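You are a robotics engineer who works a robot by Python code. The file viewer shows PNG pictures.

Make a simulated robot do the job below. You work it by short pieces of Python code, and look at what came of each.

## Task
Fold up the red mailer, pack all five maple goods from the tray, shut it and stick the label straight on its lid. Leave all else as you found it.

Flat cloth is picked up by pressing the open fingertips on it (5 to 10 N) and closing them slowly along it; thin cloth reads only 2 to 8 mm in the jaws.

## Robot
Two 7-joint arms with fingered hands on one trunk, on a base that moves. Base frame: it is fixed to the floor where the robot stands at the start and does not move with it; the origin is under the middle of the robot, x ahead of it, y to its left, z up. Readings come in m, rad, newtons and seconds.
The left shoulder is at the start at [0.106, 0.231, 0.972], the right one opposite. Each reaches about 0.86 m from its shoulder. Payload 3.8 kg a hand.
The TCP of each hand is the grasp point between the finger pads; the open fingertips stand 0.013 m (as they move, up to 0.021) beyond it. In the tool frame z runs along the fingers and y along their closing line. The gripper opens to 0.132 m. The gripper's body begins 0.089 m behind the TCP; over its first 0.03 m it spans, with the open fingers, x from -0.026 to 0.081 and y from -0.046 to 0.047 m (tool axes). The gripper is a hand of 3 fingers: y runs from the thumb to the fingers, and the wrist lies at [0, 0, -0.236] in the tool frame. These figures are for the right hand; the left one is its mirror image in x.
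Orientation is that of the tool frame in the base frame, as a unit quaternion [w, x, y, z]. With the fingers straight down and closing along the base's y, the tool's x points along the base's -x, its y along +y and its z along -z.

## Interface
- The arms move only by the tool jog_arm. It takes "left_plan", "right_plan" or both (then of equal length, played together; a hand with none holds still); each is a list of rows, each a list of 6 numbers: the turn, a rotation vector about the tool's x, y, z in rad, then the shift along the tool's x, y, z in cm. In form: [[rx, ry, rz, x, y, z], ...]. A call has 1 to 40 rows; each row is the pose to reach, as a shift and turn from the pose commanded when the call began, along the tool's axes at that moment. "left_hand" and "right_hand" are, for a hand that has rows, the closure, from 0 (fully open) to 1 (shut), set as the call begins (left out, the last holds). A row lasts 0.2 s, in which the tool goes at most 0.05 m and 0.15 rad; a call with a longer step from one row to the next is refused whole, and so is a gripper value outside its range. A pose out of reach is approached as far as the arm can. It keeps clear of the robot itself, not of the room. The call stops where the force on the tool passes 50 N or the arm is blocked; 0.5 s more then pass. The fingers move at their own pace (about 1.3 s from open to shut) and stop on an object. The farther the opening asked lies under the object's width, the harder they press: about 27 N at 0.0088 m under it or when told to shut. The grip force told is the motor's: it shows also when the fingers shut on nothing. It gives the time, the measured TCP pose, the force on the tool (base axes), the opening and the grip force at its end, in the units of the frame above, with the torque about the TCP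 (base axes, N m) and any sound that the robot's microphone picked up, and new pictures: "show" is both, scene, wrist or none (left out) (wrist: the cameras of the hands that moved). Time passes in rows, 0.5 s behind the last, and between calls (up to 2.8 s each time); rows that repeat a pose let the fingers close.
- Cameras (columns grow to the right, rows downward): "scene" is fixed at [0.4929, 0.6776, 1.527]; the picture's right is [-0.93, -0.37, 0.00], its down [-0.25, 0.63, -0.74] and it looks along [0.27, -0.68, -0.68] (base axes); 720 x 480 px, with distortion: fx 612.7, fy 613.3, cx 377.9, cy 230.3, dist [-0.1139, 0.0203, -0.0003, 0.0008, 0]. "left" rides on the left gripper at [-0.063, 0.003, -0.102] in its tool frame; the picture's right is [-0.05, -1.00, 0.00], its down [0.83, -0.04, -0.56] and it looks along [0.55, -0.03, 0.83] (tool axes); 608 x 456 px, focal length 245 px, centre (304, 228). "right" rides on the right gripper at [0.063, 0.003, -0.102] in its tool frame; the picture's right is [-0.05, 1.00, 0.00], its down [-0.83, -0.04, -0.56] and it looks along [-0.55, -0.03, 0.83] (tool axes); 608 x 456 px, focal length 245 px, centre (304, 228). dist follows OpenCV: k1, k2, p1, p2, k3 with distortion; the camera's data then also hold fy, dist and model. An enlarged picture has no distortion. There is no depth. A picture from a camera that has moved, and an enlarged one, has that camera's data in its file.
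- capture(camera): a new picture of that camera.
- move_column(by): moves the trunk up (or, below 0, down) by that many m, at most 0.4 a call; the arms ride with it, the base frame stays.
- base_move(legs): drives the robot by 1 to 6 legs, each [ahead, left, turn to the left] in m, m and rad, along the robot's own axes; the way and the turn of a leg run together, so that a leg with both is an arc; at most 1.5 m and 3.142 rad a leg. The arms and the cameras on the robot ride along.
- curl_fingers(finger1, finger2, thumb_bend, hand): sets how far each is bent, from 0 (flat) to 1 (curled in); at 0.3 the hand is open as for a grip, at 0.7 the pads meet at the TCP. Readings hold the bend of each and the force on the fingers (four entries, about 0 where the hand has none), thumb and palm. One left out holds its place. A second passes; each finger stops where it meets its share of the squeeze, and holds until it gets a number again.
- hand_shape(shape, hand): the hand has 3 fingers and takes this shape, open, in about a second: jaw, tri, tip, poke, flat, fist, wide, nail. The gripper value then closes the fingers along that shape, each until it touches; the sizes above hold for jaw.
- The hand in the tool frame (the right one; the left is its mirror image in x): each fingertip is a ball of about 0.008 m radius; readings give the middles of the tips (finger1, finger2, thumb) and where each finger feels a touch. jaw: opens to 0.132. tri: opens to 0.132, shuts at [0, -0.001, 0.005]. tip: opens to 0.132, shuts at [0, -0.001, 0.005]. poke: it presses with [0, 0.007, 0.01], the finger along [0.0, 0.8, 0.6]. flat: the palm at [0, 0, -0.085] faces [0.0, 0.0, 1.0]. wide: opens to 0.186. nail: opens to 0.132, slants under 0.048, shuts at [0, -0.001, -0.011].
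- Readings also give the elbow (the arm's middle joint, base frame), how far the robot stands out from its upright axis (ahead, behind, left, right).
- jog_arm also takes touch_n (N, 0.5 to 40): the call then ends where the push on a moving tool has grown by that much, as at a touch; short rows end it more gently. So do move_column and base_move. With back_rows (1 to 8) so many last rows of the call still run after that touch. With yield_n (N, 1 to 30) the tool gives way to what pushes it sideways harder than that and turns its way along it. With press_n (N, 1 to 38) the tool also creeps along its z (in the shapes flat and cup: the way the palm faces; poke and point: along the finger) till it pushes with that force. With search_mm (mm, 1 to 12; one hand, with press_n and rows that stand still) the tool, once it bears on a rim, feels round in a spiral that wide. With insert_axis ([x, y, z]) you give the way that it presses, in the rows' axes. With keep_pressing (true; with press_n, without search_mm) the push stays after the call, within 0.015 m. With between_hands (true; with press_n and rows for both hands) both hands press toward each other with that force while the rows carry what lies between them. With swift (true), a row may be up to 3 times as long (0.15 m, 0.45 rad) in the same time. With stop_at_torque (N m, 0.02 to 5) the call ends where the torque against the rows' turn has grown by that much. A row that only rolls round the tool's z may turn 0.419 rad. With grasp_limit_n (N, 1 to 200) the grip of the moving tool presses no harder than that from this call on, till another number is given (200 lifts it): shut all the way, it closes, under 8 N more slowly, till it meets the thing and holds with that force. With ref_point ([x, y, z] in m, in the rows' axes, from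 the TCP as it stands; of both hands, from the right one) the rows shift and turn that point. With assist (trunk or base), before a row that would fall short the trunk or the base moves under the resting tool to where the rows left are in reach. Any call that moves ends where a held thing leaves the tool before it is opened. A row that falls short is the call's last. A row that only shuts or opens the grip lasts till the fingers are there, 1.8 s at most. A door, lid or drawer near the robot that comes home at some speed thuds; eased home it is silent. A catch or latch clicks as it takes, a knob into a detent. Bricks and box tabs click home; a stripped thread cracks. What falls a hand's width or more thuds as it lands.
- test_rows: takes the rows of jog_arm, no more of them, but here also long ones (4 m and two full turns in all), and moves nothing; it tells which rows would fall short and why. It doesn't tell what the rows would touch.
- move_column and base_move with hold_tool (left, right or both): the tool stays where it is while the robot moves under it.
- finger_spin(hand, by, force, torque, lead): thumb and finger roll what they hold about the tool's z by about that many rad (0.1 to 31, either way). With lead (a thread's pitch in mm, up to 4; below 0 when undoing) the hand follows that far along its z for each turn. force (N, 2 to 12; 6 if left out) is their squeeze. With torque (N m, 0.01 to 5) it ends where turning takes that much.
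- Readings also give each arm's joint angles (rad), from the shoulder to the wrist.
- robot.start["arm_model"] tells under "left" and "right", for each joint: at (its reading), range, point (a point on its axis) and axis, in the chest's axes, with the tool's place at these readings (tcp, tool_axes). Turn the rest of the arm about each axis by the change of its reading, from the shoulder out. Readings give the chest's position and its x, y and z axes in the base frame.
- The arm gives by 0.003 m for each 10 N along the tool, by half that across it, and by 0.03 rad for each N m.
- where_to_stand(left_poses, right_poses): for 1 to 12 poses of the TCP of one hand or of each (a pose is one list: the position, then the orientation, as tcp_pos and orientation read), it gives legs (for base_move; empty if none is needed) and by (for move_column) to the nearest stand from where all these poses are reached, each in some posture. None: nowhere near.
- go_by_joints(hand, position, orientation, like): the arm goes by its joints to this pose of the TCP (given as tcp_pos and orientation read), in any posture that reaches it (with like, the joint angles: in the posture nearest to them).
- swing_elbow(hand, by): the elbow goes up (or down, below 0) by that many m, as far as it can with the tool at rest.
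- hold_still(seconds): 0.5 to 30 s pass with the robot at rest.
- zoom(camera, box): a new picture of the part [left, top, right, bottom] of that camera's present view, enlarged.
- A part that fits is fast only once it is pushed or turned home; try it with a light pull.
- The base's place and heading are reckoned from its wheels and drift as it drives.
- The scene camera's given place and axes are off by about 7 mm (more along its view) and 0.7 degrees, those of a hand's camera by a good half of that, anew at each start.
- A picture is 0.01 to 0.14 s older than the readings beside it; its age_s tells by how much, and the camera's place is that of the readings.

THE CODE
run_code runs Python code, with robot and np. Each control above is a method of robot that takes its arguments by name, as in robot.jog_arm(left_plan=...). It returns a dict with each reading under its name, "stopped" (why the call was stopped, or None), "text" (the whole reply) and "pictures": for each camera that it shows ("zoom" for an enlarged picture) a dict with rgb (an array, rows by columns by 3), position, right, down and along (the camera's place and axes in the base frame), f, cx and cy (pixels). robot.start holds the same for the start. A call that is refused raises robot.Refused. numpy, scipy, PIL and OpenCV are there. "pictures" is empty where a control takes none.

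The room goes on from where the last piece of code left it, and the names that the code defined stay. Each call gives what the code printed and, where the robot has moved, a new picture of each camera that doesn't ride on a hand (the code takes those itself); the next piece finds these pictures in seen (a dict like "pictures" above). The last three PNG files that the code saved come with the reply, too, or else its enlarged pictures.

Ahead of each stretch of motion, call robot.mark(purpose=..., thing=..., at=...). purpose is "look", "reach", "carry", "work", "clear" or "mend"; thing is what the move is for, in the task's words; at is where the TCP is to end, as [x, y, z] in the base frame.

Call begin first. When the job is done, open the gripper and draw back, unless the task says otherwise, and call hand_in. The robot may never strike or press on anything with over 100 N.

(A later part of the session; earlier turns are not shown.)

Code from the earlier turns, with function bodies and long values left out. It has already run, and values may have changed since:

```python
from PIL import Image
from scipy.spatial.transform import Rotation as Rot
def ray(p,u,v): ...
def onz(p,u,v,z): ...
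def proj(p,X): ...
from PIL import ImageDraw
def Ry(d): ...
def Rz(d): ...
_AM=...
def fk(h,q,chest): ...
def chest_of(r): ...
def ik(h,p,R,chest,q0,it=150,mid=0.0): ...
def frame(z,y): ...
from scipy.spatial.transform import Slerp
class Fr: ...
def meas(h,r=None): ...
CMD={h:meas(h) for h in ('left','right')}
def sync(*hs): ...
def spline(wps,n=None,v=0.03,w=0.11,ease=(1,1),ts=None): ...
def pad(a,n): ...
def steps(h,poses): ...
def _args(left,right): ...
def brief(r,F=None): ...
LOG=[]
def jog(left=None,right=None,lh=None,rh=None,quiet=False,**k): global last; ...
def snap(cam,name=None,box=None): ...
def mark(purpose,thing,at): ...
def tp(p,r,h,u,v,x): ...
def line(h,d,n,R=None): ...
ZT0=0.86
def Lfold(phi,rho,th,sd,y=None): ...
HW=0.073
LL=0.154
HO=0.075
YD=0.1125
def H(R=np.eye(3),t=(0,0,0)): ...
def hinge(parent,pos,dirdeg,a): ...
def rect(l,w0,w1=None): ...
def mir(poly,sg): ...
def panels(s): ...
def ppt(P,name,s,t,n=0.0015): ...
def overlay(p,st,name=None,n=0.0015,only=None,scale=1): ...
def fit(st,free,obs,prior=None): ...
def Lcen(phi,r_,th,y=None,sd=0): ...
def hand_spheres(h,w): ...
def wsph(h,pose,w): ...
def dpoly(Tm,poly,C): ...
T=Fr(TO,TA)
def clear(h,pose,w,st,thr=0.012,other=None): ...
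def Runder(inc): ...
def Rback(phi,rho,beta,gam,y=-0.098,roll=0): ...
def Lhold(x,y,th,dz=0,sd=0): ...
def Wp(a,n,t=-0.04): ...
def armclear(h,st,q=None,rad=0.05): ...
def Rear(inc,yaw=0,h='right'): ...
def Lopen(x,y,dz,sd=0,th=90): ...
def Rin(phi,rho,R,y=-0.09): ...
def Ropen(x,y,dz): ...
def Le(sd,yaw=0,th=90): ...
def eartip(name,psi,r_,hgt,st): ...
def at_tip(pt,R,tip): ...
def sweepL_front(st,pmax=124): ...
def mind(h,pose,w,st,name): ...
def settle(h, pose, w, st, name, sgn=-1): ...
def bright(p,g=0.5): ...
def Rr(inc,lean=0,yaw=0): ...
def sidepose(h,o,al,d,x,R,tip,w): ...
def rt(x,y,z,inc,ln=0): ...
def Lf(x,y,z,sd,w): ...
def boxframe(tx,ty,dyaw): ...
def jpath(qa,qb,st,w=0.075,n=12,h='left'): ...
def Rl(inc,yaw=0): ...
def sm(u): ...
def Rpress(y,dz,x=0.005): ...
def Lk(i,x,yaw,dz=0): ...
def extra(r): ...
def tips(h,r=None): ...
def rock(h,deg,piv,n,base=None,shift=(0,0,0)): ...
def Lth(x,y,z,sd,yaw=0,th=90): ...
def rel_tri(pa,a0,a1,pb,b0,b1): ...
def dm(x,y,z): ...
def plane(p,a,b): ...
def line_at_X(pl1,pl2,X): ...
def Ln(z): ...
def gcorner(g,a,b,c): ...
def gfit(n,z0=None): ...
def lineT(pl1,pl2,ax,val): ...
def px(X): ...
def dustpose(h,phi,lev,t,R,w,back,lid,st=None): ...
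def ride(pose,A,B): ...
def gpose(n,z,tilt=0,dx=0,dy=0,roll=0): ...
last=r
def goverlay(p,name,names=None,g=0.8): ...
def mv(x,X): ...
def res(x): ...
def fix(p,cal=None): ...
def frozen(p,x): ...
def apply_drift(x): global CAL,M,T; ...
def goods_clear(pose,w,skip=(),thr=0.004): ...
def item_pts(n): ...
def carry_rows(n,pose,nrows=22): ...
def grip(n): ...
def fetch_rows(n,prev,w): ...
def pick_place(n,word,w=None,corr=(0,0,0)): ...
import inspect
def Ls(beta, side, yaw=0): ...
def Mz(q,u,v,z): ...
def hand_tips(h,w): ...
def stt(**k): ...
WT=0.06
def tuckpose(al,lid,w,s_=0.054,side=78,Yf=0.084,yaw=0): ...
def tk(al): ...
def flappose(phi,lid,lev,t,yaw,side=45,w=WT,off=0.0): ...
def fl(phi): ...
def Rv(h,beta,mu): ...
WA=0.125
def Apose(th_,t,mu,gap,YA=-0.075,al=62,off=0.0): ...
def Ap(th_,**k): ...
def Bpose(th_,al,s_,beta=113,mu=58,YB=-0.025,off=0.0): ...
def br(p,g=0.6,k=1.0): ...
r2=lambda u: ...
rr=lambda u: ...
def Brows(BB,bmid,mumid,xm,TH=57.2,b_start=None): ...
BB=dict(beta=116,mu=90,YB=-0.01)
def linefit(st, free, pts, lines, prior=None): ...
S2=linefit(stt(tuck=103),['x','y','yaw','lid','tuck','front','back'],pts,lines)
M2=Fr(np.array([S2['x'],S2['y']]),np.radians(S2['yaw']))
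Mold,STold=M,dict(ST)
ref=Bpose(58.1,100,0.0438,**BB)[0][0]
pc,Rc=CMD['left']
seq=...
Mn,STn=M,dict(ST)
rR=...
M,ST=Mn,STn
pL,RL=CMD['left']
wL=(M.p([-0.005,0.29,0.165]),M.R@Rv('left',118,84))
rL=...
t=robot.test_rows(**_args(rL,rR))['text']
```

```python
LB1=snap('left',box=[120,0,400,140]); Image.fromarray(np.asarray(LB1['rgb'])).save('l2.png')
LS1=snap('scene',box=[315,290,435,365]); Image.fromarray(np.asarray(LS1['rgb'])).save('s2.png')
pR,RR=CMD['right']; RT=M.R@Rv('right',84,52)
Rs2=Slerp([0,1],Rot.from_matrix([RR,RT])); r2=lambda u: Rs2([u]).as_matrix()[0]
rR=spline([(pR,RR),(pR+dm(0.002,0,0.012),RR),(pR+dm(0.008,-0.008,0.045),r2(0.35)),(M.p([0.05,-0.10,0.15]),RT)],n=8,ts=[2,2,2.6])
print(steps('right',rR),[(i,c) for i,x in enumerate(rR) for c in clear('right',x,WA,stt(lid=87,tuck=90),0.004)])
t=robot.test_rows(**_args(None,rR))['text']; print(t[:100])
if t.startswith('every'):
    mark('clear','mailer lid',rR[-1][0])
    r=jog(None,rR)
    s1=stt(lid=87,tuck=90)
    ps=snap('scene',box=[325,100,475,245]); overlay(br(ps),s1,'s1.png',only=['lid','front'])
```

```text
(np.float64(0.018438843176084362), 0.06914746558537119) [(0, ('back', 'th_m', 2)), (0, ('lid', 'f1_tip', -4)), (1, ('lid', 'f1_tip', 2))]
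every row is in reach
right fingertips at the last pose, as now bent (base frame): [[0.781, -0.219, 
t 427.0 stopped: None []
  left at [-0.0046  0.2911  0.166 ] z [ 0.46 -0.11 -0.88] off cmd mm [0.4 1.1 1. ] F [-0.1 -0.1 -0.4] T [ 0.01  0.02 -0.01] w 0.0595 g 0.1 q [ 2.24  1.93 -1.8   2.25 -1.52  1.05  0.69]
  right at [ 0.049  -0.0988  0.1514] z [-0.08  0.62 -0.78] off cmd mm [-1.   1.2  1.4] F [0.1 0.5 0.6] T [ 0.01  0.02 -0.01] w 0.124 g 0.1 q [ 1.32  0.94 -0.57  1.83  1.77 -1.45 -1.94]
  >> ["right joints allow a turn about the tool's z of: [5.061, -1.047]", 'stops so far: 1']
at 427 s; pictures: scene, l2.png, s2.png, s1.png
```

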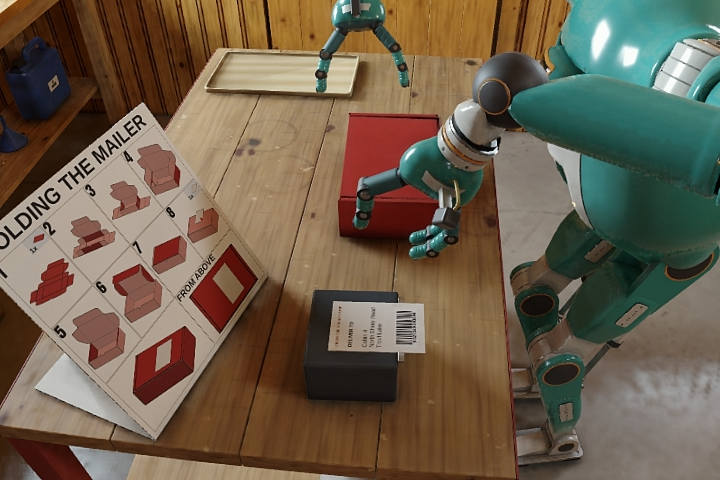

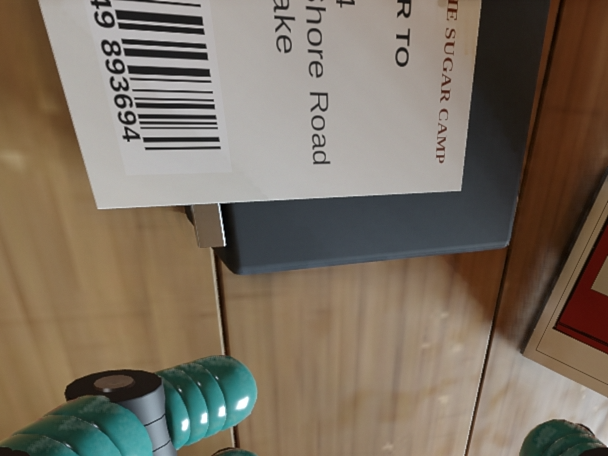

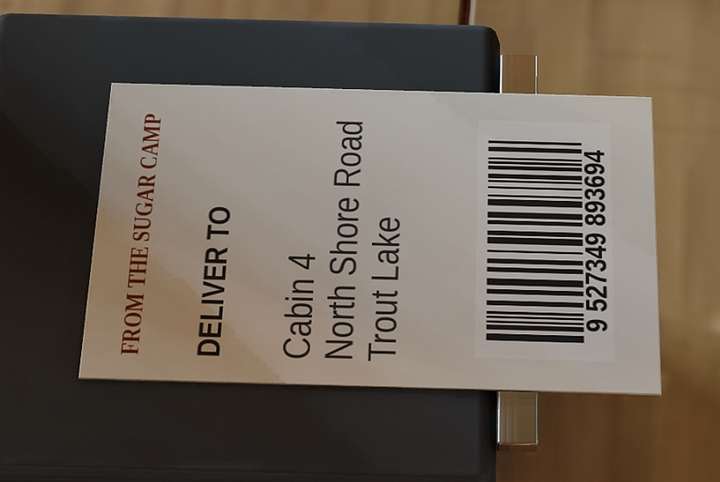

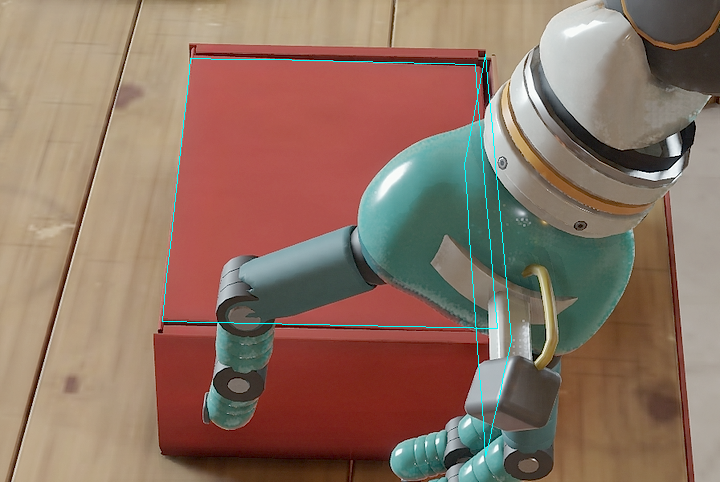

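```python
def tri2(obs):
    A=np.zeros((3,3)); b=np.zeros(3); L=[]
    for p,u,v in obs:
        o,d=ray(fix(p),u,v); d=d/np.linalg.norm(d); Pm=np.eye(3)-np.outer(d,d); A+=Pm; b+=Pm@o; L.append((Pm,o))
    X=np.linalg.solve(A,b); return X,[round(1000*np.linalg.norm(Pm@(X-o)),1) for Pm,o in L]
for nm,a,b in (('nearR',(99,209),(652,97)),('farR',(462,190),(112,83)),('barR',(197,247),(538,55))):
    X,e=tri2([(LB1,*a),(LS1,*b)]); print(nm,np.round(T.inv(X),4),e)
for z in (0.074,0.077,0.08):
    C=np.array([T.inv(onz(fix(LS1),u,v,ZT0+z)) for u,v in ((112,83),(652,97),(661,395),(78,378))]); print(z,np.round(C[:,:2],4).tolist(),np.round(np.linalg.norm(C-np.roll(C,-1,0),axis=1),4))
    C=np.array([T.inv(onz(fix(LB1),u,v,ZT0+z)) for u,v in ((462,190),(99,209),(40,0),(481,0))]); print('  hand',np.round(C[:,:2],4).tolist(),np.round(np.linalg.norm(C[0]-C[1]),4))
```

```text
nearR [ 0.1147 -0.1899  0.0722] [np.float64(1.4), np.float64(1.4)]
farR [ 0.2306 -0.1828  0.0727] [np.float64(0.5), np.float64(0.5)]
barR [ 0.1394 -0.2008  0.0702] [np.float64(1.6), np.float64(1.6)]
0.074 [[0.2308, -0.1823], [0.1162, -0.1885], [0.1122, -0.1117], [0.2269, -0.1057]] [0.1148 0.0769 0.1149 0.0767]
  hand [[0.2292, -0.1823], [0.1133, -0.1894], [0.1107, -0.1482], [0.2256, -0.1333]] 0.1162
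0.077 [[0.2303, -0.1797], [0.1162, -0.1859], [0.1123, -0.1095], [0.2265, -0.1035]] [0.1143 0.0765 0.1144 0.0763]
  hand [[0.2271, -0.1818], [0.1132, -0.1888], [0.1107, -0.1483], [0.2236, -0.1337]] 0.1142
0.08 [[0.2298, -0.1771], [0.1163, -0.1833], [0.1124, -0.1073], [0.226, -0.1013]] [0.1137 0.0761 0.1138 0.0759]
  hand [[0.2251, -0.1813], [0.1131, -0.1882], [0.1106, -0.1484], [0.2216, -0.134]] 0.1122
at 427 s; pictures: none, as the robot has not moved
```

```python
LABC=T.p([0.170,-0.1465,0.0765]); LF=Fr(LABC[:2],T.a+np.radians(3.3))
print(np.round(M.inv(LABC),4),np.degrees(LF.a-M.a))
def Rp(pitch,yaw=0): return Rz(yaw)@Rv('left',180-pitch,90)
posL=[LF.P([-0.09,0,0.08],Rp(8)),LF.P([-0.052,0,0.077],Rp(5)),LF.P([-0.10,0,0.11],Rp(10)),M.P([-0.07,0.17,0.15],Rp(22)),M.P([-0.052,0,0.13],Rp(28)),M.P([-0.052,0,0.10],Rp(30)),M.P([-0.09,0.0,0.11],Rp(30))]
posR=[M.P([0.045,-0.02,0.09],Rv('right',90,55)),M.P([-0.045,-0.02,0.09],Rv('right',90,55))]
ch=chest_of(last); hd=last['robot x, y, heading'][2]; Rh=Rz(np.degrees(hd))
for leg in ((-0.12,0.06),(-0.15,0.08),(-0.18,0.10),(-0.15,0.15)):
    c2=(ch[0]+Rh@np.array([*leg,0]),ch[1]); print('leg',leg)
    for h,ps_ in (('left',posL),('right',posR)):
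        q=np.array(last[h+'_joint angles'])
        for p,R in ps_:
            q,e,pt=ik(h,p,R,c2,q); print('  ',h,np.round(q,2),round(e,4),'d',round(np.linalg.norm(pt[5]-pt[1]),3),'elb',np.round(M.inv(pt[3]),2),'wrist in chest',np.round(c2[1].T@(pt[5]-c2[0]),2))
def pl_(po): 
    qq=Rot.from_matrix(po[1]).as_quat(); return [*map(float,po[0]),float(qq[3]),*map(float,qq[:3])]
print(robot.where_to_stand(left_poses=[pl_(x) for x in posL],right_poses=[pl_(x) for x in posR])['text'])
```

```text
[0.0112 0.3617 0.0765] -0.15838504785119434
leg (-0.12, 0.06)
   left [ 2.51  2.34 -2.56  2.37 -2.85  0.35  1.18] 0.097 d 0.29 elb [-0.6   0.52  0.29] wrist in chest [0.25 0.43 0.02]
   left [ 2.54  2.17 -2.56  2.28 -2.85  0.35  1.31] 0.1196 d 0.313 elb [-0.56  0.53  0.33] wrist in chest [0.28 0.43 0.05]
   left [ 2.55  2.38 -2.56  2.41 -2.85  0.41  1.16] 0.0714 d 0.277 elb [-0.61  0.52  0.28] wrist in chest [0.24 0.42 0.03]
   left [ 2.62  0.79 -2.56  2.5  -2.85  1.32  2.67] 0.0161 d 0.252 elb [-0.28  0.29  0.51] wrist in chest [0.27 0.16 0.05]
   left [ 2.59  0.41 -2.19  2.2  -2.38  1.25  2.59] 0.0 d 0.334 elb [-0.25  0.16  0.49] wrist in chest [0.27 0.   0.05]
   left [ 2.53  0.37 -2.2   2.17 -2.41  1.25  2.61] 0.0 d 0.341 elb [-0.24  0.16  0.47] wrist in chest [0.28 0.   0.03]
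   left [ 2.58  0.36 -2.15  2.29 -2.36  1.33  2.67] 0.0 d 0.312 elb [-0.25  0.15  0.48] wrist in chest [0.25 0.01 0.03]
   right [ 1.44  0.72 -0.71  1.31  1.59 -1.41 -2.29] 0.0001 d 0.527 elb [-0.17 -0.35  0.21] wrist in chest [ 0.54 -0.18  0.18]
   right [ 1.31  0.84 -0.69  1.76  1.56 -1.37 -2.01] 0.0 d 0.441 elb [-0.19 -0.4   0.19] wrist in chest [ 0.45 -0.17  0.15]
leg (-0.15, 0.08)
   left [ 0.16  0.54  0.16  2.24 -2.85  0.66  0.29] 0.0 d 0.323 elb [-0.58  0.4  -0.01] wrist in chest [ 0.32  0.35 -0.07]
   left [ 0.26  0.48  0.14  2.11 -2.85  0.57  0.22] 0.0 d 0.358 elb [-0.55  0.39 -0.02] wrist in chest [ 0.36  0.35 -0.07]
   left [ 0.19  0.56  0.22  2.34 -2.78  0.82  0.28] 0.0002 d 0.298 elb [-0.57  0.41 -0.  ] wrist in chest [ 0.3   0.35 -0.04]
   left [ 2.43  0.96 -2.32  2.44 -2.85  1.34  2.4 ] 0.0031 d 0.268 elb [-0.3   0.36  0.47] wrist in chest [0.29 0.15 0.05]
   left [ 2.4   0.49 -2.02  2.07 -2.42  1.33  2.35] 0.0 d 0.367 elb [-0.25  0.22  0.45] wrist in chest [ 0.3  -0.02  0.06]
   left [ 2.35  0.46 -2.04  2.04 -2.44  1.32  2.37] 0.0 d 0.374 elb [-0.25  0.21  0.43] wrist in chest [ 0.31 -0.02  0.04]
   left [ 2.38  0.45 -2.    2.16 -2.4   1.41  2.43] 0.0 d 0.344 elb [-0.25  0.21  0.44] wrist in chest [ 0.27 -0.01  0.04]
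   right [ 1.49  0.69 -0.7   1.13  1.61 -1.44 -2.42] 0.0001 d 0.555 elb [-0.2  -0.32  0.22] wrist in chest [ 0.57 -0.2   0.19]
   right [ 1.33  0.84 -0.67  1.63  1.59 -1.39 -2.13] 0.0 d 0.468 elb [-0.22 -0.38  0.19] wrist in chest [ 0.48 -0.19  0.16]
leg (-0.18, 0.1)
   left [ 0.28  0.39  0.17  2.18 -2.83  0.72  0.12] 0.0001 d 0.34 elb [-0.58  0.38 -0.03] wrist in chest [ 0.35  0.33 -0.06]
   left [ 0.37  0.37  0.14  2.04 -2.85  0.61  0.1 ] 0.0 d 0.376 elb [-0.55  0.37 -0.03] wrist in chest [ 0.39  0.33 -0.06]
   left [ 0.32  0.42  0.2   2.27 -2.81  0.89  0.16] 0.0002 d 0.316 elb [-0.56  0.39 -0.02] wrist in chest [ 0.33  0.33 -0.03]
   left [ 1.94  1.09 -1.73  2.34 -2.85  1.42  1.94] 0.0002 d 0.298 elb [-0.32  0.44  0.36] wrist in chest [0.32 0.13 0.06]
   left [ 1.99  0.55 -1.61  1.94 -2.59  1.53  1.92] 0.0 d 0.401 elb [-0.25  0.28  0.34] wrist in chest [ 0.33 -0.04  0.07]
   left [ 1.95  0.53 -1.63  1.91 -2.61  1.5   1.93] 0.0 d 0.407 elb [-0.25  0.28  0.32] wrist in chest [ 0.34 -0.04  0.05]
   left [ 1.97  0.53 -1.62  2.03 -2.58  1.62  1.99] 0.0 d 0.377 elb [-0.25  0.28  0.33] wrist in chest [ 0.3  -0.03  0.04]
   right [ 1.55  0.65 -0.7   0.91  1.62 -1.47 -2.58] 0.0001 d 0.584 elb [-0.22 -0.28  0.23] wrist in chest [ 0.6  -0.22  0.2 ]
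   right [ 1.35  0.83 -0.67  1.49  1.62 -1.41 -2.24] 0.0 d 0.496 elb [-0.25 -0.35  0.2 ] wrist in chest [ 0.51 -0.21  0.17]
leg (-0.15, 0.15)
   left [ 0.27  0.01  0.22  2.31 -2.85  0.85 -0.23] 0.0 d 0.306 elb [-0.56  0.31 -0.05] wrist in chest [ 0.32  0.28 -0.07]
   left [ 0.35  0.01  0.22  2.17 -2.84  0.73 -0.25] 0.0 d 0.343 elb [-0.53  0.31 -0.05] wrist in chest [ 0.36  0.28 -0.07]
   left [ 0.35 -0.06  0.29  2.41 -2.85  1.06 -0.27] 0.0001 d 0.278 elb [-0.53  0.29 -0.05] wrist in chest [ 0.3   0.28 -0.04]
   left [ 0.49 -0.39  0.18  2.37 -2.85  1.24 -0.51] 0.1011 d 0.29 elb [-0.5   0.18 -0.02] wrist in chest [ 0.32  0.2  -0.01]
   left [ 0.5  -0.39 -0.08  2.03 -2.85  0.99 -0.42] 0.166 d 0.379 elb [-0.49  0.17 -0.01] wrist in chest [ 0.37  0.09 -0.03]
   left [ 0.45 -0.39 -0.1   1.99 -2.85  0.94 -0.43] 0.163 d 0.388 elb [-0.51  0.17 -0.02] wrist in chest [ 0.38  0.08 -0.05]
   left [ 0.32 -0.39 -0.18  2.13 -2.85  0.96 -0.44] 0.168 d 0.354 elb [-0.54  0.17 -0.02] wrist in chest [ 0.34  0.09 -0.06]
   right [ 1.43  0.81 -0.65  1.13  1.66 -1.49 -2.53] 0.0001 d 0.555 elb [-0.21 -0.29  0.22] wrist in chest [ 0.57 -0.27  0.19]
   right [ 1.24  0.97 -0.59  1.64  1.68 -1.43 -2.26] 0.0 d 0.467 elb [-0.25 -0.35  0.2 ] wrist in chest [ 0.48 -0.26  0.16]
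legs: [[-0.075, -0.075, 0.0], [0.0, 0.0, 0.262]]
by: 0.0
at 427 s; pictures: scene
```

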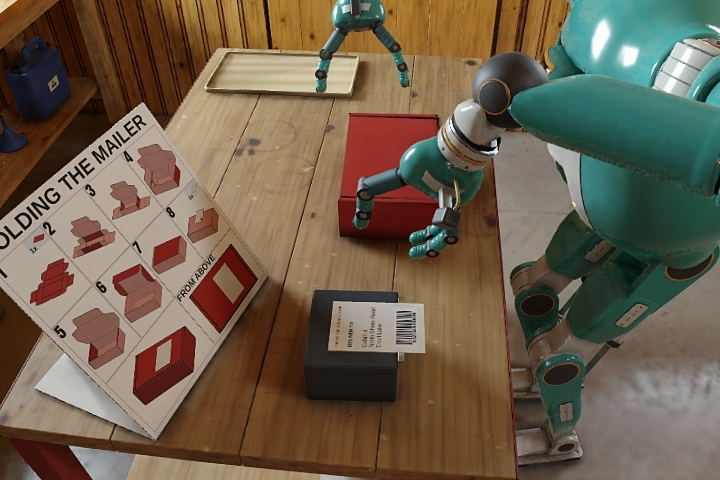

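```python
xb,yb,hd=last['robot x, y, heading']; cb=np.array([xb,yb,0])
def unshift(po,leg):
    Rt=Rz(np.degrees(leg[2])); c1=cb+Rz(np.degrees(hd))@np.array([leg[0],leg[1],0])
    return (cb+Rt.T@(po[0]-c1),Rt.T@po[1])
def shift(po,leg):
    Rt=Rz(np.degrees(leg[2])); c1=cb+Rz(np.degrees(hd))@np.array([leg[0],leg[1],0])
    return (c1+Rt@(po[0]-cb),Rt@po[1])
def Rlab(pitch,yaw,up=False): return Ry(pitch)@Rz(yaw)@frame([1,0,0],[0,0,1 if up else -1])
def labpath(leg,yaw,up=False,p0=6,p1=30):
    k=[shift(CMD['left'],leg),LF.P([-0.10,0.01,0.085],Rlab(p0+4,yaw,up)),LF.P([-0.052,0,0.077],Rlab(p0,yaw,up)),LF.P([-0.085,0,0.11],Rlab(p0+3,yaw,up)),M.P([-0.06,0.17,0.16],Rlab(p1-8,yaw,up)),M.P([-0.052,0,0.14],Rlab(p1,yaw,up)),M.P([-0.052,0,0.10],Rlab(p1,yaw,up)),M.P([-0.09,0.0,0.115],Rlab(p1,yaw,up))]
    rows=[]
    for a,b,n in zip(k,k[1:],(12,3,3,8,8,2,3)): rows+=spline([a,b],n=n,ease=(0,0))
    return [unshift(x,leg) for x in rows]
for leg in ((-0.10,0,0),(-0.14,0,0),(-0.18,0.0,0),(-0.18,0.08,0),(-0.10,-0.03,0.2),(-0.14,0.0,0.2),(-0.22,0.08,0)):
    for yaw,up in ((0,False),(-15,False),(-30,True)):
        t=robot.test_rows(**_args(labpath(leg,yaw,up),None))['text'].split('\n')[0]
        print(leg,yaw,up,t[:190].replace('left hand would fall short: ',''))
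```

```text
(-0.1, 0, 0) 0 False row 23, 24, 25, 26, 27, 28, 29, 30, 31, 32, 33, 34, 35, 36, 37, 38, 39 (row 23: joint 4, 5 at its end (1 is at the shoulder); short by 0.022 m and 0.017 rad; anot
(-0.1, 0, 0) -15 False row 26, 27, 28, 29, 30, 31, 32, 33, 34, 35, 36, 37, 38, 39 (row 26: joint 4 at its end (1 is at the shoulder); short by 0.021 m and 0.017 rad; the last pose is in
(-0.1, 0, 0) -30 True row 39 (row 39: joint 3, 4 at its end (1 is at the shoulder); short by 0.012 m and 0.0 rad; another posture of the arm reaches the last pose; with assist the robo
(-0.14, 0, 0) 0 False row 25 (row 25: joint 5 at its end (1 is at the shoulder); short by 0.015 m and 0.0 rad; another posture of the arm reaches the last pose; with assist the robot l
(-0.14, 0, 0) -15 False every row is in reach
(-0.14, 0, 0) -30 True every row is in reach
(-0.18, 0.0, 0) 0 False every row is in reach
(-0.18, 0.0, 0) -15 False every row is in reach
(-0.18, 0.0, 0) -30 True every row is in reach
(-0.18, 0.08, 0) 0 False row 21, 22, 23, 24, 25, 26, 27, 28, 29, 30, 31, 32, 33, 34, 35, 36, 37, 38, 39 (row 21: joint 5 at its end (1 is at the shoulder); short by 0.019 m and 0.017 rad;
(-0.18, 0.08, 0) -15 False every row is in reach
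(-0.18, 0.08, 0) -30 True every row is in reach
(-0.1, -0.03, 0.2) 0 False every row is in reach
(-0.1, -0.03, 0.2) -15 False every row is in reach
(-0.1, -0.03, 0.2) -30 True every row is in reach
(-0.14, 0.0, 0.2) 0 False row 25 (row 25: joint 5 at its end (1 is at the shoulder); short by 0.024 m and 0.017 rad; another posture of the arm reaches the last pose; with assist the robot
(-0.14, 0.0, 0.2) -15 False every row is in reach
(-0.14, 0.0, 0.2) -30 True every row is in reach
(-0.22, 0.08, 0) 0 False row 21, 22, 23, 24, 25, 26, 27, 28, 29, 30, 31, 32, 33, 34, 35, 36, 37, 38, 39 (row 21: joint 5 at its end (1 is at the shoulder); short by 0.021 m and 0.017 rad;
(-0.22, 0.08, 0) -15 False every row is in reach
(-0.22, 0.08, 0) -30 True every row is in reach
at 427 s; pictures: scene
```

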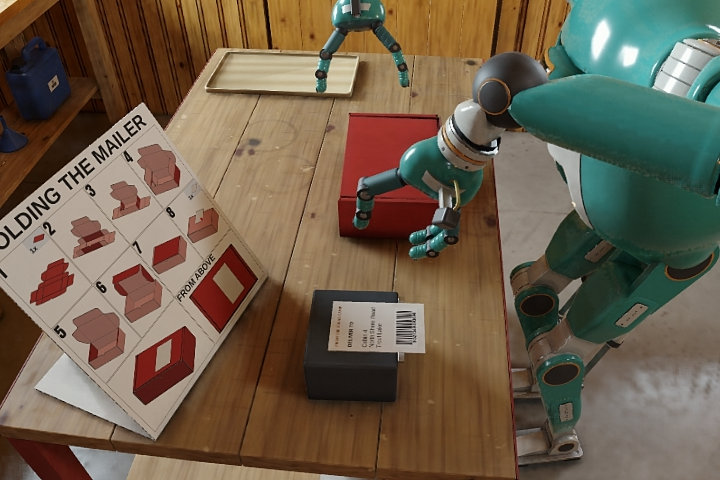

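```python
leg=(-0.165,0,0)
print(robot.test_rows(**_args(labpath(leg,-10),None))['text'].split('\n')[0])
mark('reach','label',LF.p([-0.0505,0,0.0765]))
r=robot.base_move(legs=[list(leg)]); last=r; LOG.append(r); print(r['stopped'],r['robot x, y, heading'],[l for l in r['text'].split('\n') if not l.startswith(('left_','right_'))])
CMD['left']=meas('left'); CMD['right']=meas('right'); brief(r)
pl=snap('left','l1.png'); pr=snap('right'); overlay(pr,stt(lid=88,tuck=90),'r1.png',only=['lid','front','oR','sR'])
```

```text
every row is in reach
None [0.2354, -0.3931, 0.418] ['time_s: 429.0', 'trunk travel left (down, up): [-0.436, 0.045]', 'robot x, y, heading: [0.2354, -0.3931, 0.418]', 'stands out: [0.558, 0.28, 0.618, 0.501]', 'chest position: [0.2528, -0.3862, 1.1405]', 'chest axes: [[0.8686, 0.387, -0.3095], [-0.407, 0.9134, 0.0], [0.2827, 0.126, 0.9509]]', 'stops so far: 1']
t 429.0 stopped: None []
  left at [-0.1693  0.2776  0.164 ] z [ 0.46 -0.11 -0.88] off cmd mm [0. 0. 0.] F [ 0.2 -0.1 -0.4] T [ 0.01  0.03 -0.01] w 0.0595 g 0.0 q [ 2.24  1.93 -1.8   2.25 -1.52  1.05  0.69]
  right at [-0.1162 -0.1107  0.1508] z [-0.09  0.62 -0.78] off cmd mm [0. 0. 0.] F [ 0.4 -0.4  0. ] T [0.01 0.04 0.03] w 0.124 g 0.0 q [ 1.32  0.94 -0.57  1.82  1.77 -1.45 -1.94]
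at 429 s; pictures: scene, l1.png, r1.png
```

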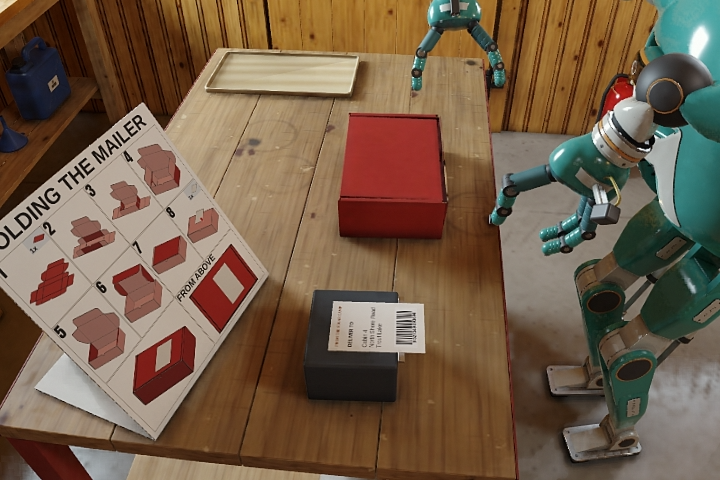

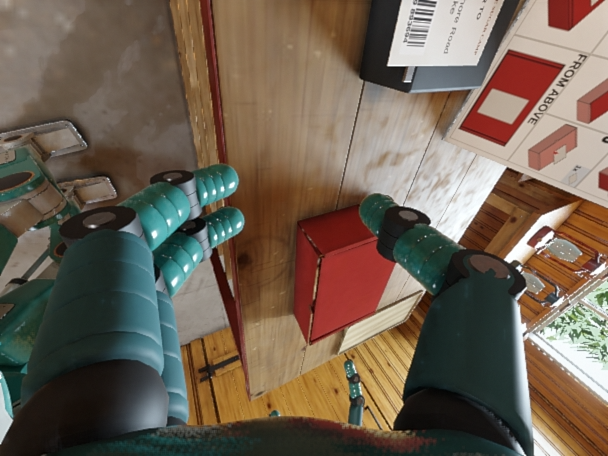

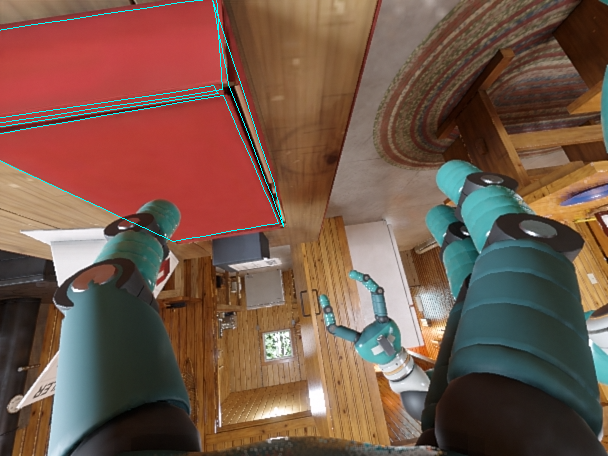

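```python
ZB=snap('scene',box=[325,105,465,245]); Image.fromarray(br(ZB,0.7)['rgb']).save('s1.png')
LB2=snap('left',box=[360,0,500,105]); Image.fromarray(np.asarray(LB2['rgb'])).save('l1.png')
LB3=snap('left',box=[270,195,430,355]); Image.fromarray(br(LB3,0.7)['rgb']).save('l2.png')
```

```text
at 429 s; pictures: s1.png, l1.png, l2.png
```

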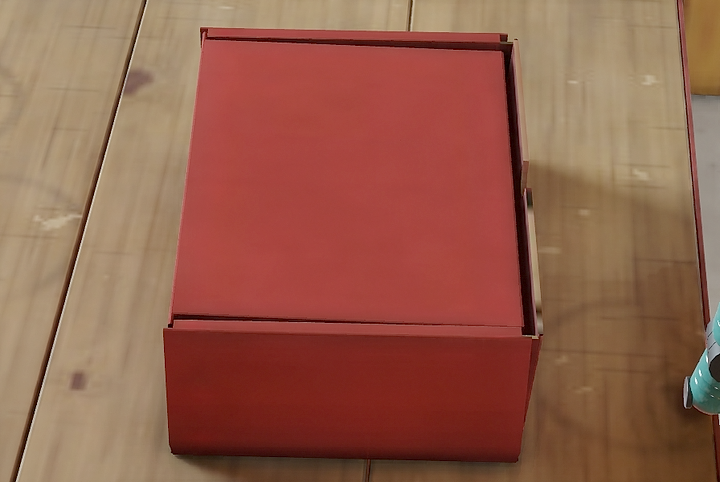

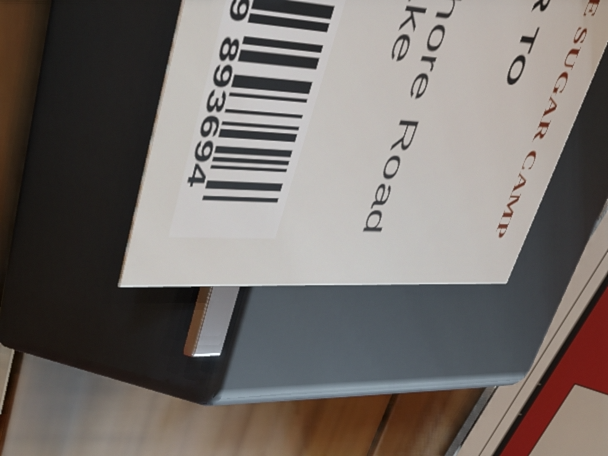

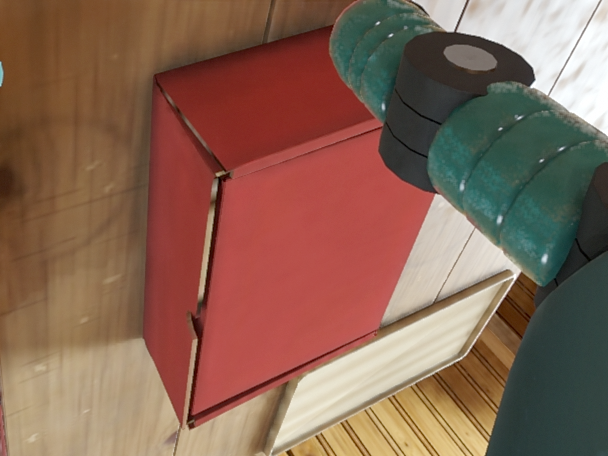

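```python
pts=[(ZB,170,453,'oL',0,-0.0808,-0.0015),(ZB,518,461,'oL',0,0.0808,-0.0015),(ZB,164,329,'oL',HO,-0.0808,-0.0015),(ZB,532,338,'oL',HO,0.0808,-0.0015),(ZB,205,41,'lid',0,-YD,-0.0015),(ZB,504,51,'lid',LL,-YD,-0.0015),(ZB,173,314,'lid',0,YD,-0.0015),(ZB,543,334,'front',HW,-0.1218,-0.0015),(ZB,517,40,'front',HW,0.1218,-0.0015)]
S3=linefit(stt(lid=89,tuck=88),['x','y','yaw','lid','front','back'],pts,[])
print('scene',M.inv(np.array([S3['x'],S3['y'],ZT0])),S3['yaw']-ST['yaw'])
ptsL=[(LB3,192,414,'lid',LL,-YD,-0.0015),(LB3,378,329,'lid',0,-YD,-0.0015),(LB3,155,75,'oL',0,0.0808,-0.0015),(LB3,185,428,'front',HW,0.1218,-0.0015),(LB3,214,177,'front',HW,-0.1218,-0.0015)]
S4=linefit(S3,['x','y','yaw'],ptsL,[])
print('hand',M.inv(np.array([S4['x'],S4['y'],ZT0])),S4['yaw']-ST['yaw'])
for nm,a,b in (('nearR',(99,209),(119,287)),('farR',(462,190),(506,283))):
    X,e=tri2([(LB1,*a),(LB2,*b)]); print(nm,np.round(LF.inv(X),4),e,[np.round(LF.inv(onz(fix(p_),*uv,ZT0+0.0765)),4) for p_,uv in ((LB1,a),(LB2,b))])
```

```text
{'x': 0.7631, 'y': -0.1127, 'yaw': 19.1, 'lid': 89.6, 'front': 86.1, 'back': 92.0} res mm [-0.2  0.6  0.6  0.7 -0.4  0.2  0.  -0.2  0.5 -1.8 -1.7 -0.1  0.5 -1.8 -0.   1.4 -0.  -0.2]
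scene [-0.003   0.0004  0.    ] -0.29430844551714586
{'x': 0.7628, 'y': -0.1135, 'yaw': 19.5} res mm [ 2.3  0.3  0.2  0.  -0.9 -0.  -1.   0.3  0.6 -0.4]
hand [-0.0036 -0.0003  0.    ] 0.17615260553833778
nearR [-0.0592 -0.0383  0.0757] [np.float64(0.8), np.float64(0.8)] [array([-0.0592, -0.039 ,  0.0765]), array([-0.0602, -0.0374,  0.0765])]
farR [ 0.0548 -0.0377  0.0771] [np.float64(0.8), np.float64(0.8)] [array([ 0.0554, -0.0386,  0.0765]), array([ 0.0553, -0.037 ,  0.0765])]
at 429 s; pictures: none, as the robot has not moved
```

```python
ST=dict(S3); ST.update(x=(S3['x']+S4['x'])/2,y=(S3['y']+S4['y'])/2,yaw=19.3,dR=90,dL=90); M=Fr(np.array([ST['x'],ST['y']]),np.radians(ST['yaw']))
LF=Fr(LF.p([-0.0022,0.0003,0])[:2],LF.a)
YW=-10; WLB=0.04
gl=LF.P([-0.0572+0.0115-0.005,0.001,0.0768],Rlab(5,YW))
preL=(gl[0]+LF.R@np.array([-0.036,0.003,0.002]),gl[1])
pL,RL=CMD['left']; Rs=Slerp([0,1],Rot.from_matrix([RL,preL[1]])); rr=lambda u: Rs([u]).as_matrix()[0]
print(np.round(LF.inv(pL),3))
rL=spline([(pL,RL),(LF.p([-0.135,-0.025,0.11]),rr(0.6)),preL],n=11,ts=[3,2])
print(steps('left',rL),[(i,c) for i,x in enumerate(rL) for c in clear('left',x,WLB,ST,0.012)])
t=robot.test_rows(**_args(rL+[gl],None))['text']; print(t[:200])
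if t.startswith('every') and steps('left',rL)[1]<0.15:
    mark('reach','label',gl[0])
    r=jog(rL,None,lh=1-WLB/0.132)
    LB4=snap('left'); q_=fix(LB4); im=Image.fromarray(np.asarray(LB4['rgb'])); d=ImageDraw.Draw(im)
    d.line([tuple(u) for u in proj(q_,np.array([LF.p([a*0.0572,b*0.0381,0.0765]) for a,b in ((1,1),(1,-1),(-1,-1),(-1,1),(1,1))]))],fill=(255,0,255)); im.save('l1.png')
    LB5=snap('left','l2.png',box=[200,30,420,260])
    snap('scene','s1.png',box=[340,270,520,390])
```

```text
[-0.178 -0.085  0.164]
(np.float64(0.017487588422268215), 0.11037152068997405) []
every row is in reach
left fingertips at the last pose, as now bent (base frame): [[0.606, 0.228, 0.9], [0.611, 0.205, 0.901], [0.613, 0.218, 0.977]]
t 435.2 stopped: None []
  left at [-0.0892  0.3697  0.0954] z [ 0.94 -0.22 -0.27] off cmd mm [-14.4   3.6  16.6] F [1.6 0.5 1.7] T [ 0.06  0.24 -0.01] w 0.0409 g 0.1 q [ 2.69  2.31 -2.58  2.09 -2.88  0.02  1.18]
  right at [-0.1127 -0.1106  0.1528] z [-0.08  0.62 -0.78] off cmd mm [0.  0.3 2. ] F [-0.8 -0.5 -0.2] T [-0.01 -0.01 -0.04] w 0.124 g 0.1 q [ 1.59  1.09 -0.64  1.88  1.92 -1.4  -1.87]
  >> ["left joints allow a turn about the tool's z of: [3.84, -4.712]", 'stops so far: 1']
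at 435 s; pictures: scene, l1.png, l2.png, s1.png
```

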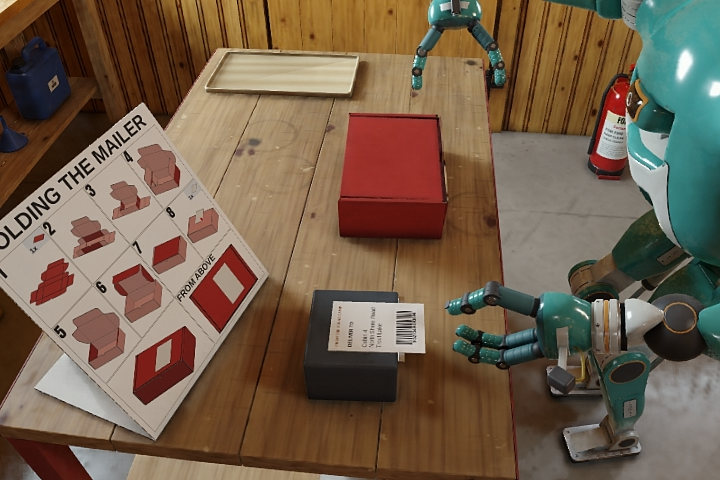

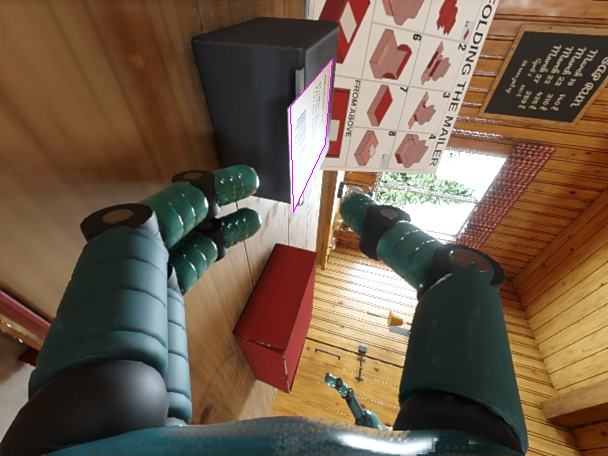

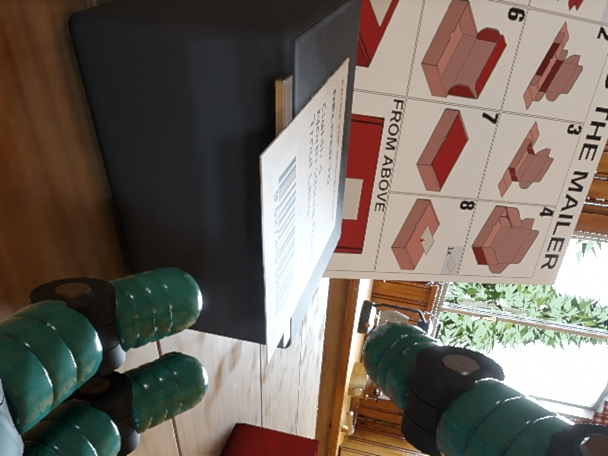

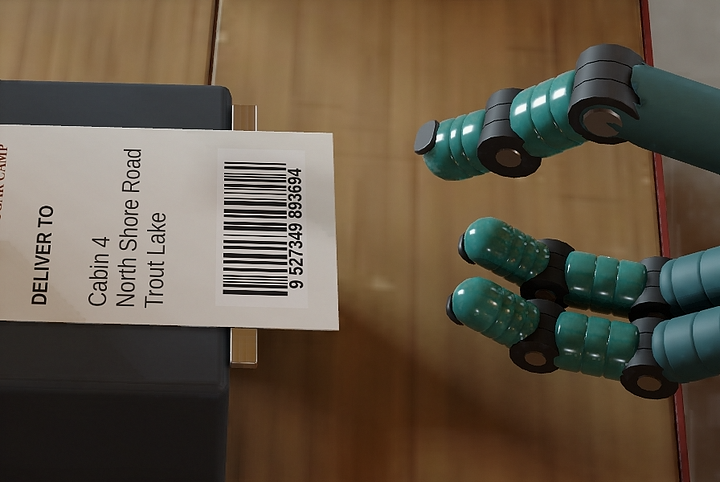

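```python
print(last['text'])
ch=chest_of(last); q=np.array(last['left_joint angles']); print(np.round(M.inv(np.array(last['left_elbow'])),3))
_,_,pt,_=fk('left',q,ch); print('sh',np.round(M.inv(pt[1]),3),'wr',np.round(M.inv(pt[5]),3))
print(LB4['position'],[round(x,4) for x in LF.inv(onz(fix(LB5),260,153,ZT0+0.0765))])
for nm,obs in (('nearR',[(LB1,99,209),(LB2,119,287),(LB5,269,362)]),('nearL',[(LS1,661,395),(LB5,260,153)]),('farL',[(LS1,78,378),(LB5,349,58)])):
    X,e=tri2(obs); print(nm,np.round(LF.inv(X),4),e)
rng=np.random.default_rng(0); sols=[]
for i in range(150):
    q0_=rng.uniform(_AM['left']['rg'][:,0],_AM['left']['rg'][:,1]); qq,e,pt=ik('left',*gl,ch,q0_)
    if e<5e-4: sols.append((M.inv(pt[3])[2],qq,M.inv(pt[3])))
sols.sort(key=lambda s:s[0])
for z,qq,el in sols[::3]: print(np.round(el,2),np.round(qq,2))
```

```text
time_s: 435.2
left_tcp_pos: [0.5566, 0.2064, 0.9554]
left_orientation: [-0.447, 0.598, -0.525, 0.409]
left_ft_force: [1.3, 1.0, 1.7]
left_torque: [-0.02, 0.25, -0.01]
left_grip_width: 0.0409
left_grip_force: 0.1
left_shape: jaw
left_bend: [0.58, 0.58, 0.58]
left_finger forces: [0.1, 0.0, 0.0, 0.1, 0.1, 0.1]
left_fingertips: [[-0.0125, 0.0286, 0.0044], [0.0117, 0.0284, 0.0054], [-0.0006, -0.029, 0.0038]]
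left_joint angles: [2.688, 2.307, -2.58, 2.089, -2.88, 0.021, 1.176]
left_elbow: [0.0479, 0.1251, 1.098]
right_tcp_pos: [0.6931, -0.2547, 1.0128]
right_orientation: [-0.149, 0.761, -0.559, -0.295]
right_ft_force: [-0.6, -0.7, -0.2]
right_torque: [-0.01, -0.01, -0.04]
right_grip_width: 0.124
right_grip_force: 0.1
right_shape: jaw
right_bend: [0.32, 0.32, 0.33]
right_finger forces: [0.0, 0.1, 0.1, 0.0, 0.1, 0.0]
right_fingertips: [[0.0121, 0.0693, 0.005], [-0.0114, 0.0697, 0.0063], [-0.0003, -0.0711, 0.0041]]
right_joint angles: [1.587, 1.094, -0.639, 1.878, 1.918, -1.405, -1.868]
right_elbow: [0.7214, -0.657, 1.073]
left joints allow a turn about the tool's z of: [3.84, -4.712]
trunk travel left (down, up): [-0.436, 0.045]
robot x, y, heading: [0.2352, -0.3932, 0.418]
stands out: [0.563, 0.28, 0.615, 0.513]
chest position: [0.2695, -0.3782, 1.0878]
chest axes: [[0.8266, 0.3685, -0.4254], [-0.407, 0.9134, 0.0004], [0.3887, 0.1728, 0.905]]
stops so far: 1
[-0.596  0.461  0.238]
sh [-0.531  0.147  0.249] wr [-0.312  0.422  0.157]
[0.4509 0.258  0.9775] [np.float64(-0.0616), np.float64(0.0395), np.float64(0.0765)]
nearR [-0.057  -0.0386  0.0758] [np.float64(0.9), np.float64(0.8), np.float64(0.1)]
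nearL [-0.0537  0.0368  0.0735] [np.float64(0.4), np.float64(0.4)]
farL [0.0612 0.0374 0.0757] [np.float64(0.8), np.float64(0.8)]
[-0.45  0.24 -0.08] [ 0.67  0.26  0.82  1.99  1.04 -1.16  2.46]
[-0.47  0.26 -0.08] [ 0.61  0.32  0.76  1.99 -2.08  1.08 -0.63]
[-0.47  0.27 -0.08] [ 0.6   0.34  0.74  1.99  1.07 -1.06  2.53]
[-0.49  0.3  -0.07] [ 0.52  0.43  0.66  1.99  1.11 -0.95  2.6 ]
[-0.38  0.17 -0.06] [ 0.93  0.07  1.11  2.   -2.24  1.46 -0.89]
[-0.52  0.33 -0.06] [ 0.45  0.54  0.57  1.98 -2.    0.81 -0.46]
[-0.52  0.33 -0.05] [ 0.44  0.56  0.55  1.98 -2.    0.79 -0.45]
[-0.35  0.16 -0.05] [ 1.04  0.02  1.22  2.01 -2.3   1.55 -0.97]
[-0.33  0.14 -0.03] [ 1.13 -0.01  1.32  2.01  0.78 -1.64  2.1 ]
[-0.32  0.13 -0.02] [ 1.19 -0.02  1.39  2.01  0.74 -1.68  2.05]
[-0.29  0.12  0.01] [ 1.34 -0.04  1.55  2.01 -2.5   1.78 -1.22]
[-0.57  0.44  0.06] [ 0.21  1.08  0.25  1.97  0.96 -0.25 -2.99]
[-0.57  0.44  0.06] [ 0.21  1.08  0.24  1.97  0.96 -0.25 -2.99]
[-0.57  0.44  0.06] [ 0.21  1.08  0.24  1.97  0.96 -0.25 -2.99]
[-0.24  0.11  0.09] [ 1.65  0.01  1.88  2.01  0.38 -1.95  1.62]
[-0.56  0.46  0.11] [ 0.16  1.24  0.15  1.96 -2.84  0.13  0.92]
[-0.23  0.11  0.11] [ 1.71  0.03  1.95  2.    0.31 -1.97  1.54]
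[-0.56  0.47  0.13] [ 0.15  1.3   0.12  1.96 -0.19 -0.13 -1.68]
[-0.56  0.47  0.13] [0.14 1.33 0.1  1.96 2.77 0.14 1.67]
[-0.56  0.47  0.14] [ 0.14  1.34  0.1   1.96 -0.42 -0.14 -1.43]
[-0.56  0.47  0.15] [ 0.13  1.39  0.07  1.96 -0.68 -0.17 -1.13]
[-0.56  0.47  0.16] [0.13 1.41 0.05 1.96 2.39 0.18 2.1 ]
[-0.55  0.48  0.17] [ 0.13  1.46  0.02  1.96 -0.9  -0.22 -0.86]
[-0.53  0.48  0.23] [ 0.17  1.65 -0.16  1.96 -1.12 -0.41 -0.49]
[-0.52  0.48  0.25] [ 0.26  1.74 -0.32  1.97  1.99  0.49  2.74]
[-0.2   0.17  0.27] [ 2.16  0.37  2.44  1.99  2.83  1.97 -2.28]
[-0.5   0.47  0.28] [ 0.66  1.83 -0.81  1.99 -1.17 -0.6  -0.32]
[-0.49  0.47  0.29] [ 1.05  1.86 -1.23  2.01 -1.19 -0.64 -0.29]
[-0.21  0.18  0.29] [ 2.21  0.43  2.49  1.99  2.75  1.94 -2.36]
[-0.49  0.47  0.29] [ 1.58  1.86 -1.8   2.01 -1.21 -0.67 -0.27]
[-0.48  0.46  0.3 ] [-1.11  2.02  0.87  1.88 -1.18 -0.71 -0.21]
[-0.21  0.2   0.31] [ 2.26  0.51  2.55  1.98 -0.48 -1.9   0.68]
[-0.22  0.2   0.31] [ 2.26  0.52  2.55  1.98  2.66  1.9  -2.47]
[-0.47  0.46  0.31] [ 2.25  1.81 -2.54  1.98  1.91  0.75  2.92]
[-0.47  0.46  0.31] [ 2.26  1.81 -2.55  1.98  1.91  0.75  2.92]
[-0.47  0.46  0.31] [ 2.26  1.81 -2.55  1.98 -1.24 -0.75 -0.22]
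[-0.47  0.46  0.31] [ 2.26  1.81 -2.56  1.98 -1.24 -0.75 -0.22]
[-0.47  0.45  0.32] [-0.76  2.07  0.48  1.9  -1.15 -0.77 -0.17]
[-0.37  0.37  0.38] [-0.53  2.53 -0.11  1.91 -0.98 -1.22  0.11]
at 435 s; pictures: none, as the robot has not moved
```

```python
qn=np.array(last['left_joint angles']); qn=np.clip(qn,_AM['left']['rg'][:,0]+0.011,_AM['left']['rg'][:,1]-0.011)
LF=Fr(LF.p([0.0015,-0.0003,0])[:2],LF.a); ZL=0.0755
def labrows(start,yaw,p0,p1=30):
    k=[start,LF.P([-0.0505,0.001,ZL],Rlab(p0,yaw)),LF.P([-0.075,0,0.10],Rlab(p0+2,yaw)),M.P([-0.06,0.17,0.16],Rlab(p1-8,yaw)),M.P([-0.052,0,0.14],Rlab(p1,yaw)),M.P([-0.052,0,0.10],Rlab(p1,yaw)),M.P([-0.09,0.0,0.115],Rlab(p1,yaw))]
    rows=[]
    for a,b,n in zip(k,k[1:],(5,4,12,10,3,3)): rows+=spline([a,b],n=n,ease=(0,0))
    return rows
sync('left') if 'h' in inspect.signature(sync).parameters else None
CMD['left']=meas('left')
for yaw,p0 in ((-10,5),(-10,16),(-18,12),(-18,18),(-25,12)):
    rows=labrows(CMD['left'],yaw,p0); q=qn.copy(); out=[]
    for i,(p,R) in enumerate(rows):
        q,e,pt=ik('left',p,R,ch,q)
        if i in (4,8,14,20,30,33): out.append((np.round(q,1).tolist(),round(float(e),3)))
    print(yaw,p0,robot.test_rows(**_args(rows,None))['text'].split('\n')[0][:200]); print('   ',out)
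for like in ([2.25,1.81,-2.5,1.98,-1.24,-0.75,-0.22],[1.6,1.85,-1.8,2.0,-1.2,-0.67,-0.27],[2.5,2.0,-2.5,2.0,-1.4,-0.4,-0.2]):
    tgt=LF.P([-0.082,0.003,0.079],Rlab(8,-10)); qt,e,pt=ik('left',*tgt,ch,like); print(np.round(qt,2),e,np.round(M.inv(pt[3]),2))
    print([np.round(LF.inv(fk('left',qn+(qt-qn)*u,ch)[0]),3).tolist() for u in (0,.2,.4,.6,.8,1)])
```

```text
-10 5 every row is in reach
    [([2.7, 2.2, -2.6, 2.0, -2.9, 0.0, 1.2], 0.069), ([2.7, 2.3, -2.6, 2.1, -2.9, 0.1, 1.2], 0.039), ([2.8, 2.1, -2.6, 2.3, -2.9, 0.4, 1.4], 0.026), ([1.6, 1.7, -1.1, 2.5, -2.7, 0.9, 1.6], 0.0), ([1.8, 1.0, -1.2, 2.3, -2.5, 1.5, 1.6], 0.0), ([1.8, 1.0, -1.2, 2.3, -2.7, 1.4, 1.6], 0.0)]
-10 16 left hand would fall short: row 22, 23, 24, 25, 26, 27, 28, 29, 30, 31, 32, 33, 34, 35, 36, 37 (row 22: joint 5 at its end (1 is at the shoulder); short by 0.007 m and 0.0 rad; another posture of the 
    [([2.7, 2.1, -2.6, 2.0, -2.9, 0.1, 1.4], 0.037), ([2.7, 2.2, -2.6, 2.1, -2.9, 0.1, 1.3], 0.008), ([2.8, 2.0, -2.6, 2.3, -2.9, 0.5, 1.5], 0.009), ([1.8, 1.7, -1.3, 2.5, -2.7, 0.9, 1.6], 0.0), ([2.0, 1.1, -1.3, 2.4, -2.5, 1.4, 1.7], 0.0), ([1.9, 1.0, -1.4, 2.3, -2.7, 1.4, 1.7], 0.0)]
-18 12 every row is in reach
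    [([2.4, 1.9, -2.6, 1.9, -1.6, -0.5, 0.2], 0.0), ([2.4, 2.1, -2.5, 2.0, -1.9, -0.3, 0.4], 0.0), ([2.2, 2.0, -2.1, 2.3, -0.3, -0.2, -1.1], 0.0), ([2.3, 1.8, -1.9, 2.4, 0.3, -0.6, -1.5], 0.0), ([2.3, 1.2, -1.8, 2.4, 0.5, -1.0, -1.2], 0.0), ([2.2, 1.1, -1.8, 2.4, 0.4, -1.0, -1.1], 0.0)]
-18 18 every row is in reach
    [([2.4, 1.9, -2.6, 1.9, -1.8, -0.3, 0.4], 0.0), ([2.3, 2.1, -2.3, 2.0, -2.3, -0.1, 0.9], 0.0), ([2.7, 2.0, -2.6, 2.2, -2.8, 0.2, 1.4], 0.0), ([2.1, 1.8, -1.7, 2.4, -2.8, 0.6, 1.6], 0.0), ([2.2, 1.2, -1.6, 2.4, -2.6, 1.1, 1.8], 0.0), ([2.1, 1.2, -1.7, 2.4, -2.7, 1.1, 1.9], 0.0)]
-25 12 every row is in reach
    [([2.3, 1.8, -2.6, 1.8, -2.0, -0.6, 0.5], 0.0), ([2.4, 2.0, -2.5, 1.9, -2.3, -0.4, 0.8], 0.0), ([2.7, 2.0, -2.5, 2.1, -1.4, -0.1, -0.1], 0.0), ([2.3, 1.8, -2.0, 2.3, 0.3, -0.3, -1.5], 0.0), ([2.4, 1.3, -1.9, 2.4, 0.4, -0.8, -1.2], 0.0), ([2.2, 1.2, -1.9, 2.3, 0.3, -0.8, -1.1], 0.0)]
[ 2.29  1.98 -2.52  2.07 -1.27 -0.58 -0.28] 8.784705566851552e-05 [-0.52  0.47  0.3 ]
[[-0.099, 0.009, 0.107], [-0.105, -0.018, 0.097], [-0.106, -0.034, 0.095], [-0.101, -0.037, 0.097], [-0.091, -0.024, 0.093], [-0.082, 0.003, 0.079]]
[ 1.59  1.96 -1.82  2.1  -1.23 -0.62 -0.27] 5.293739929382515e-05 [-0.52  0.47  0.31]
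[[-0.099, 0.009, 0.107], [-0.11, -0.004, 0.104], [-0.111, -0.017, 0.107], [-0.103, -0.023, 0.108], [-0.092, -0.017, 0.102], [-0.082, 0.003, 0.079]]
[ 2.33  1.98 -2.56  2.07 -1.27 -0.58 -0.28] 2.1672893645765882e-05 [-0.52  0.47  0.3 ]
[[-0.099, 0.009, 0.107], [-0.105, -0.018, 0.096], [-0.106, -0.035, 0.095], [-0.1, -0.038, 0.096], [-0.091, -0.025, 0.093], [-0.082, 0.003, 0.079]]
at 435 s; pictures: scene
```

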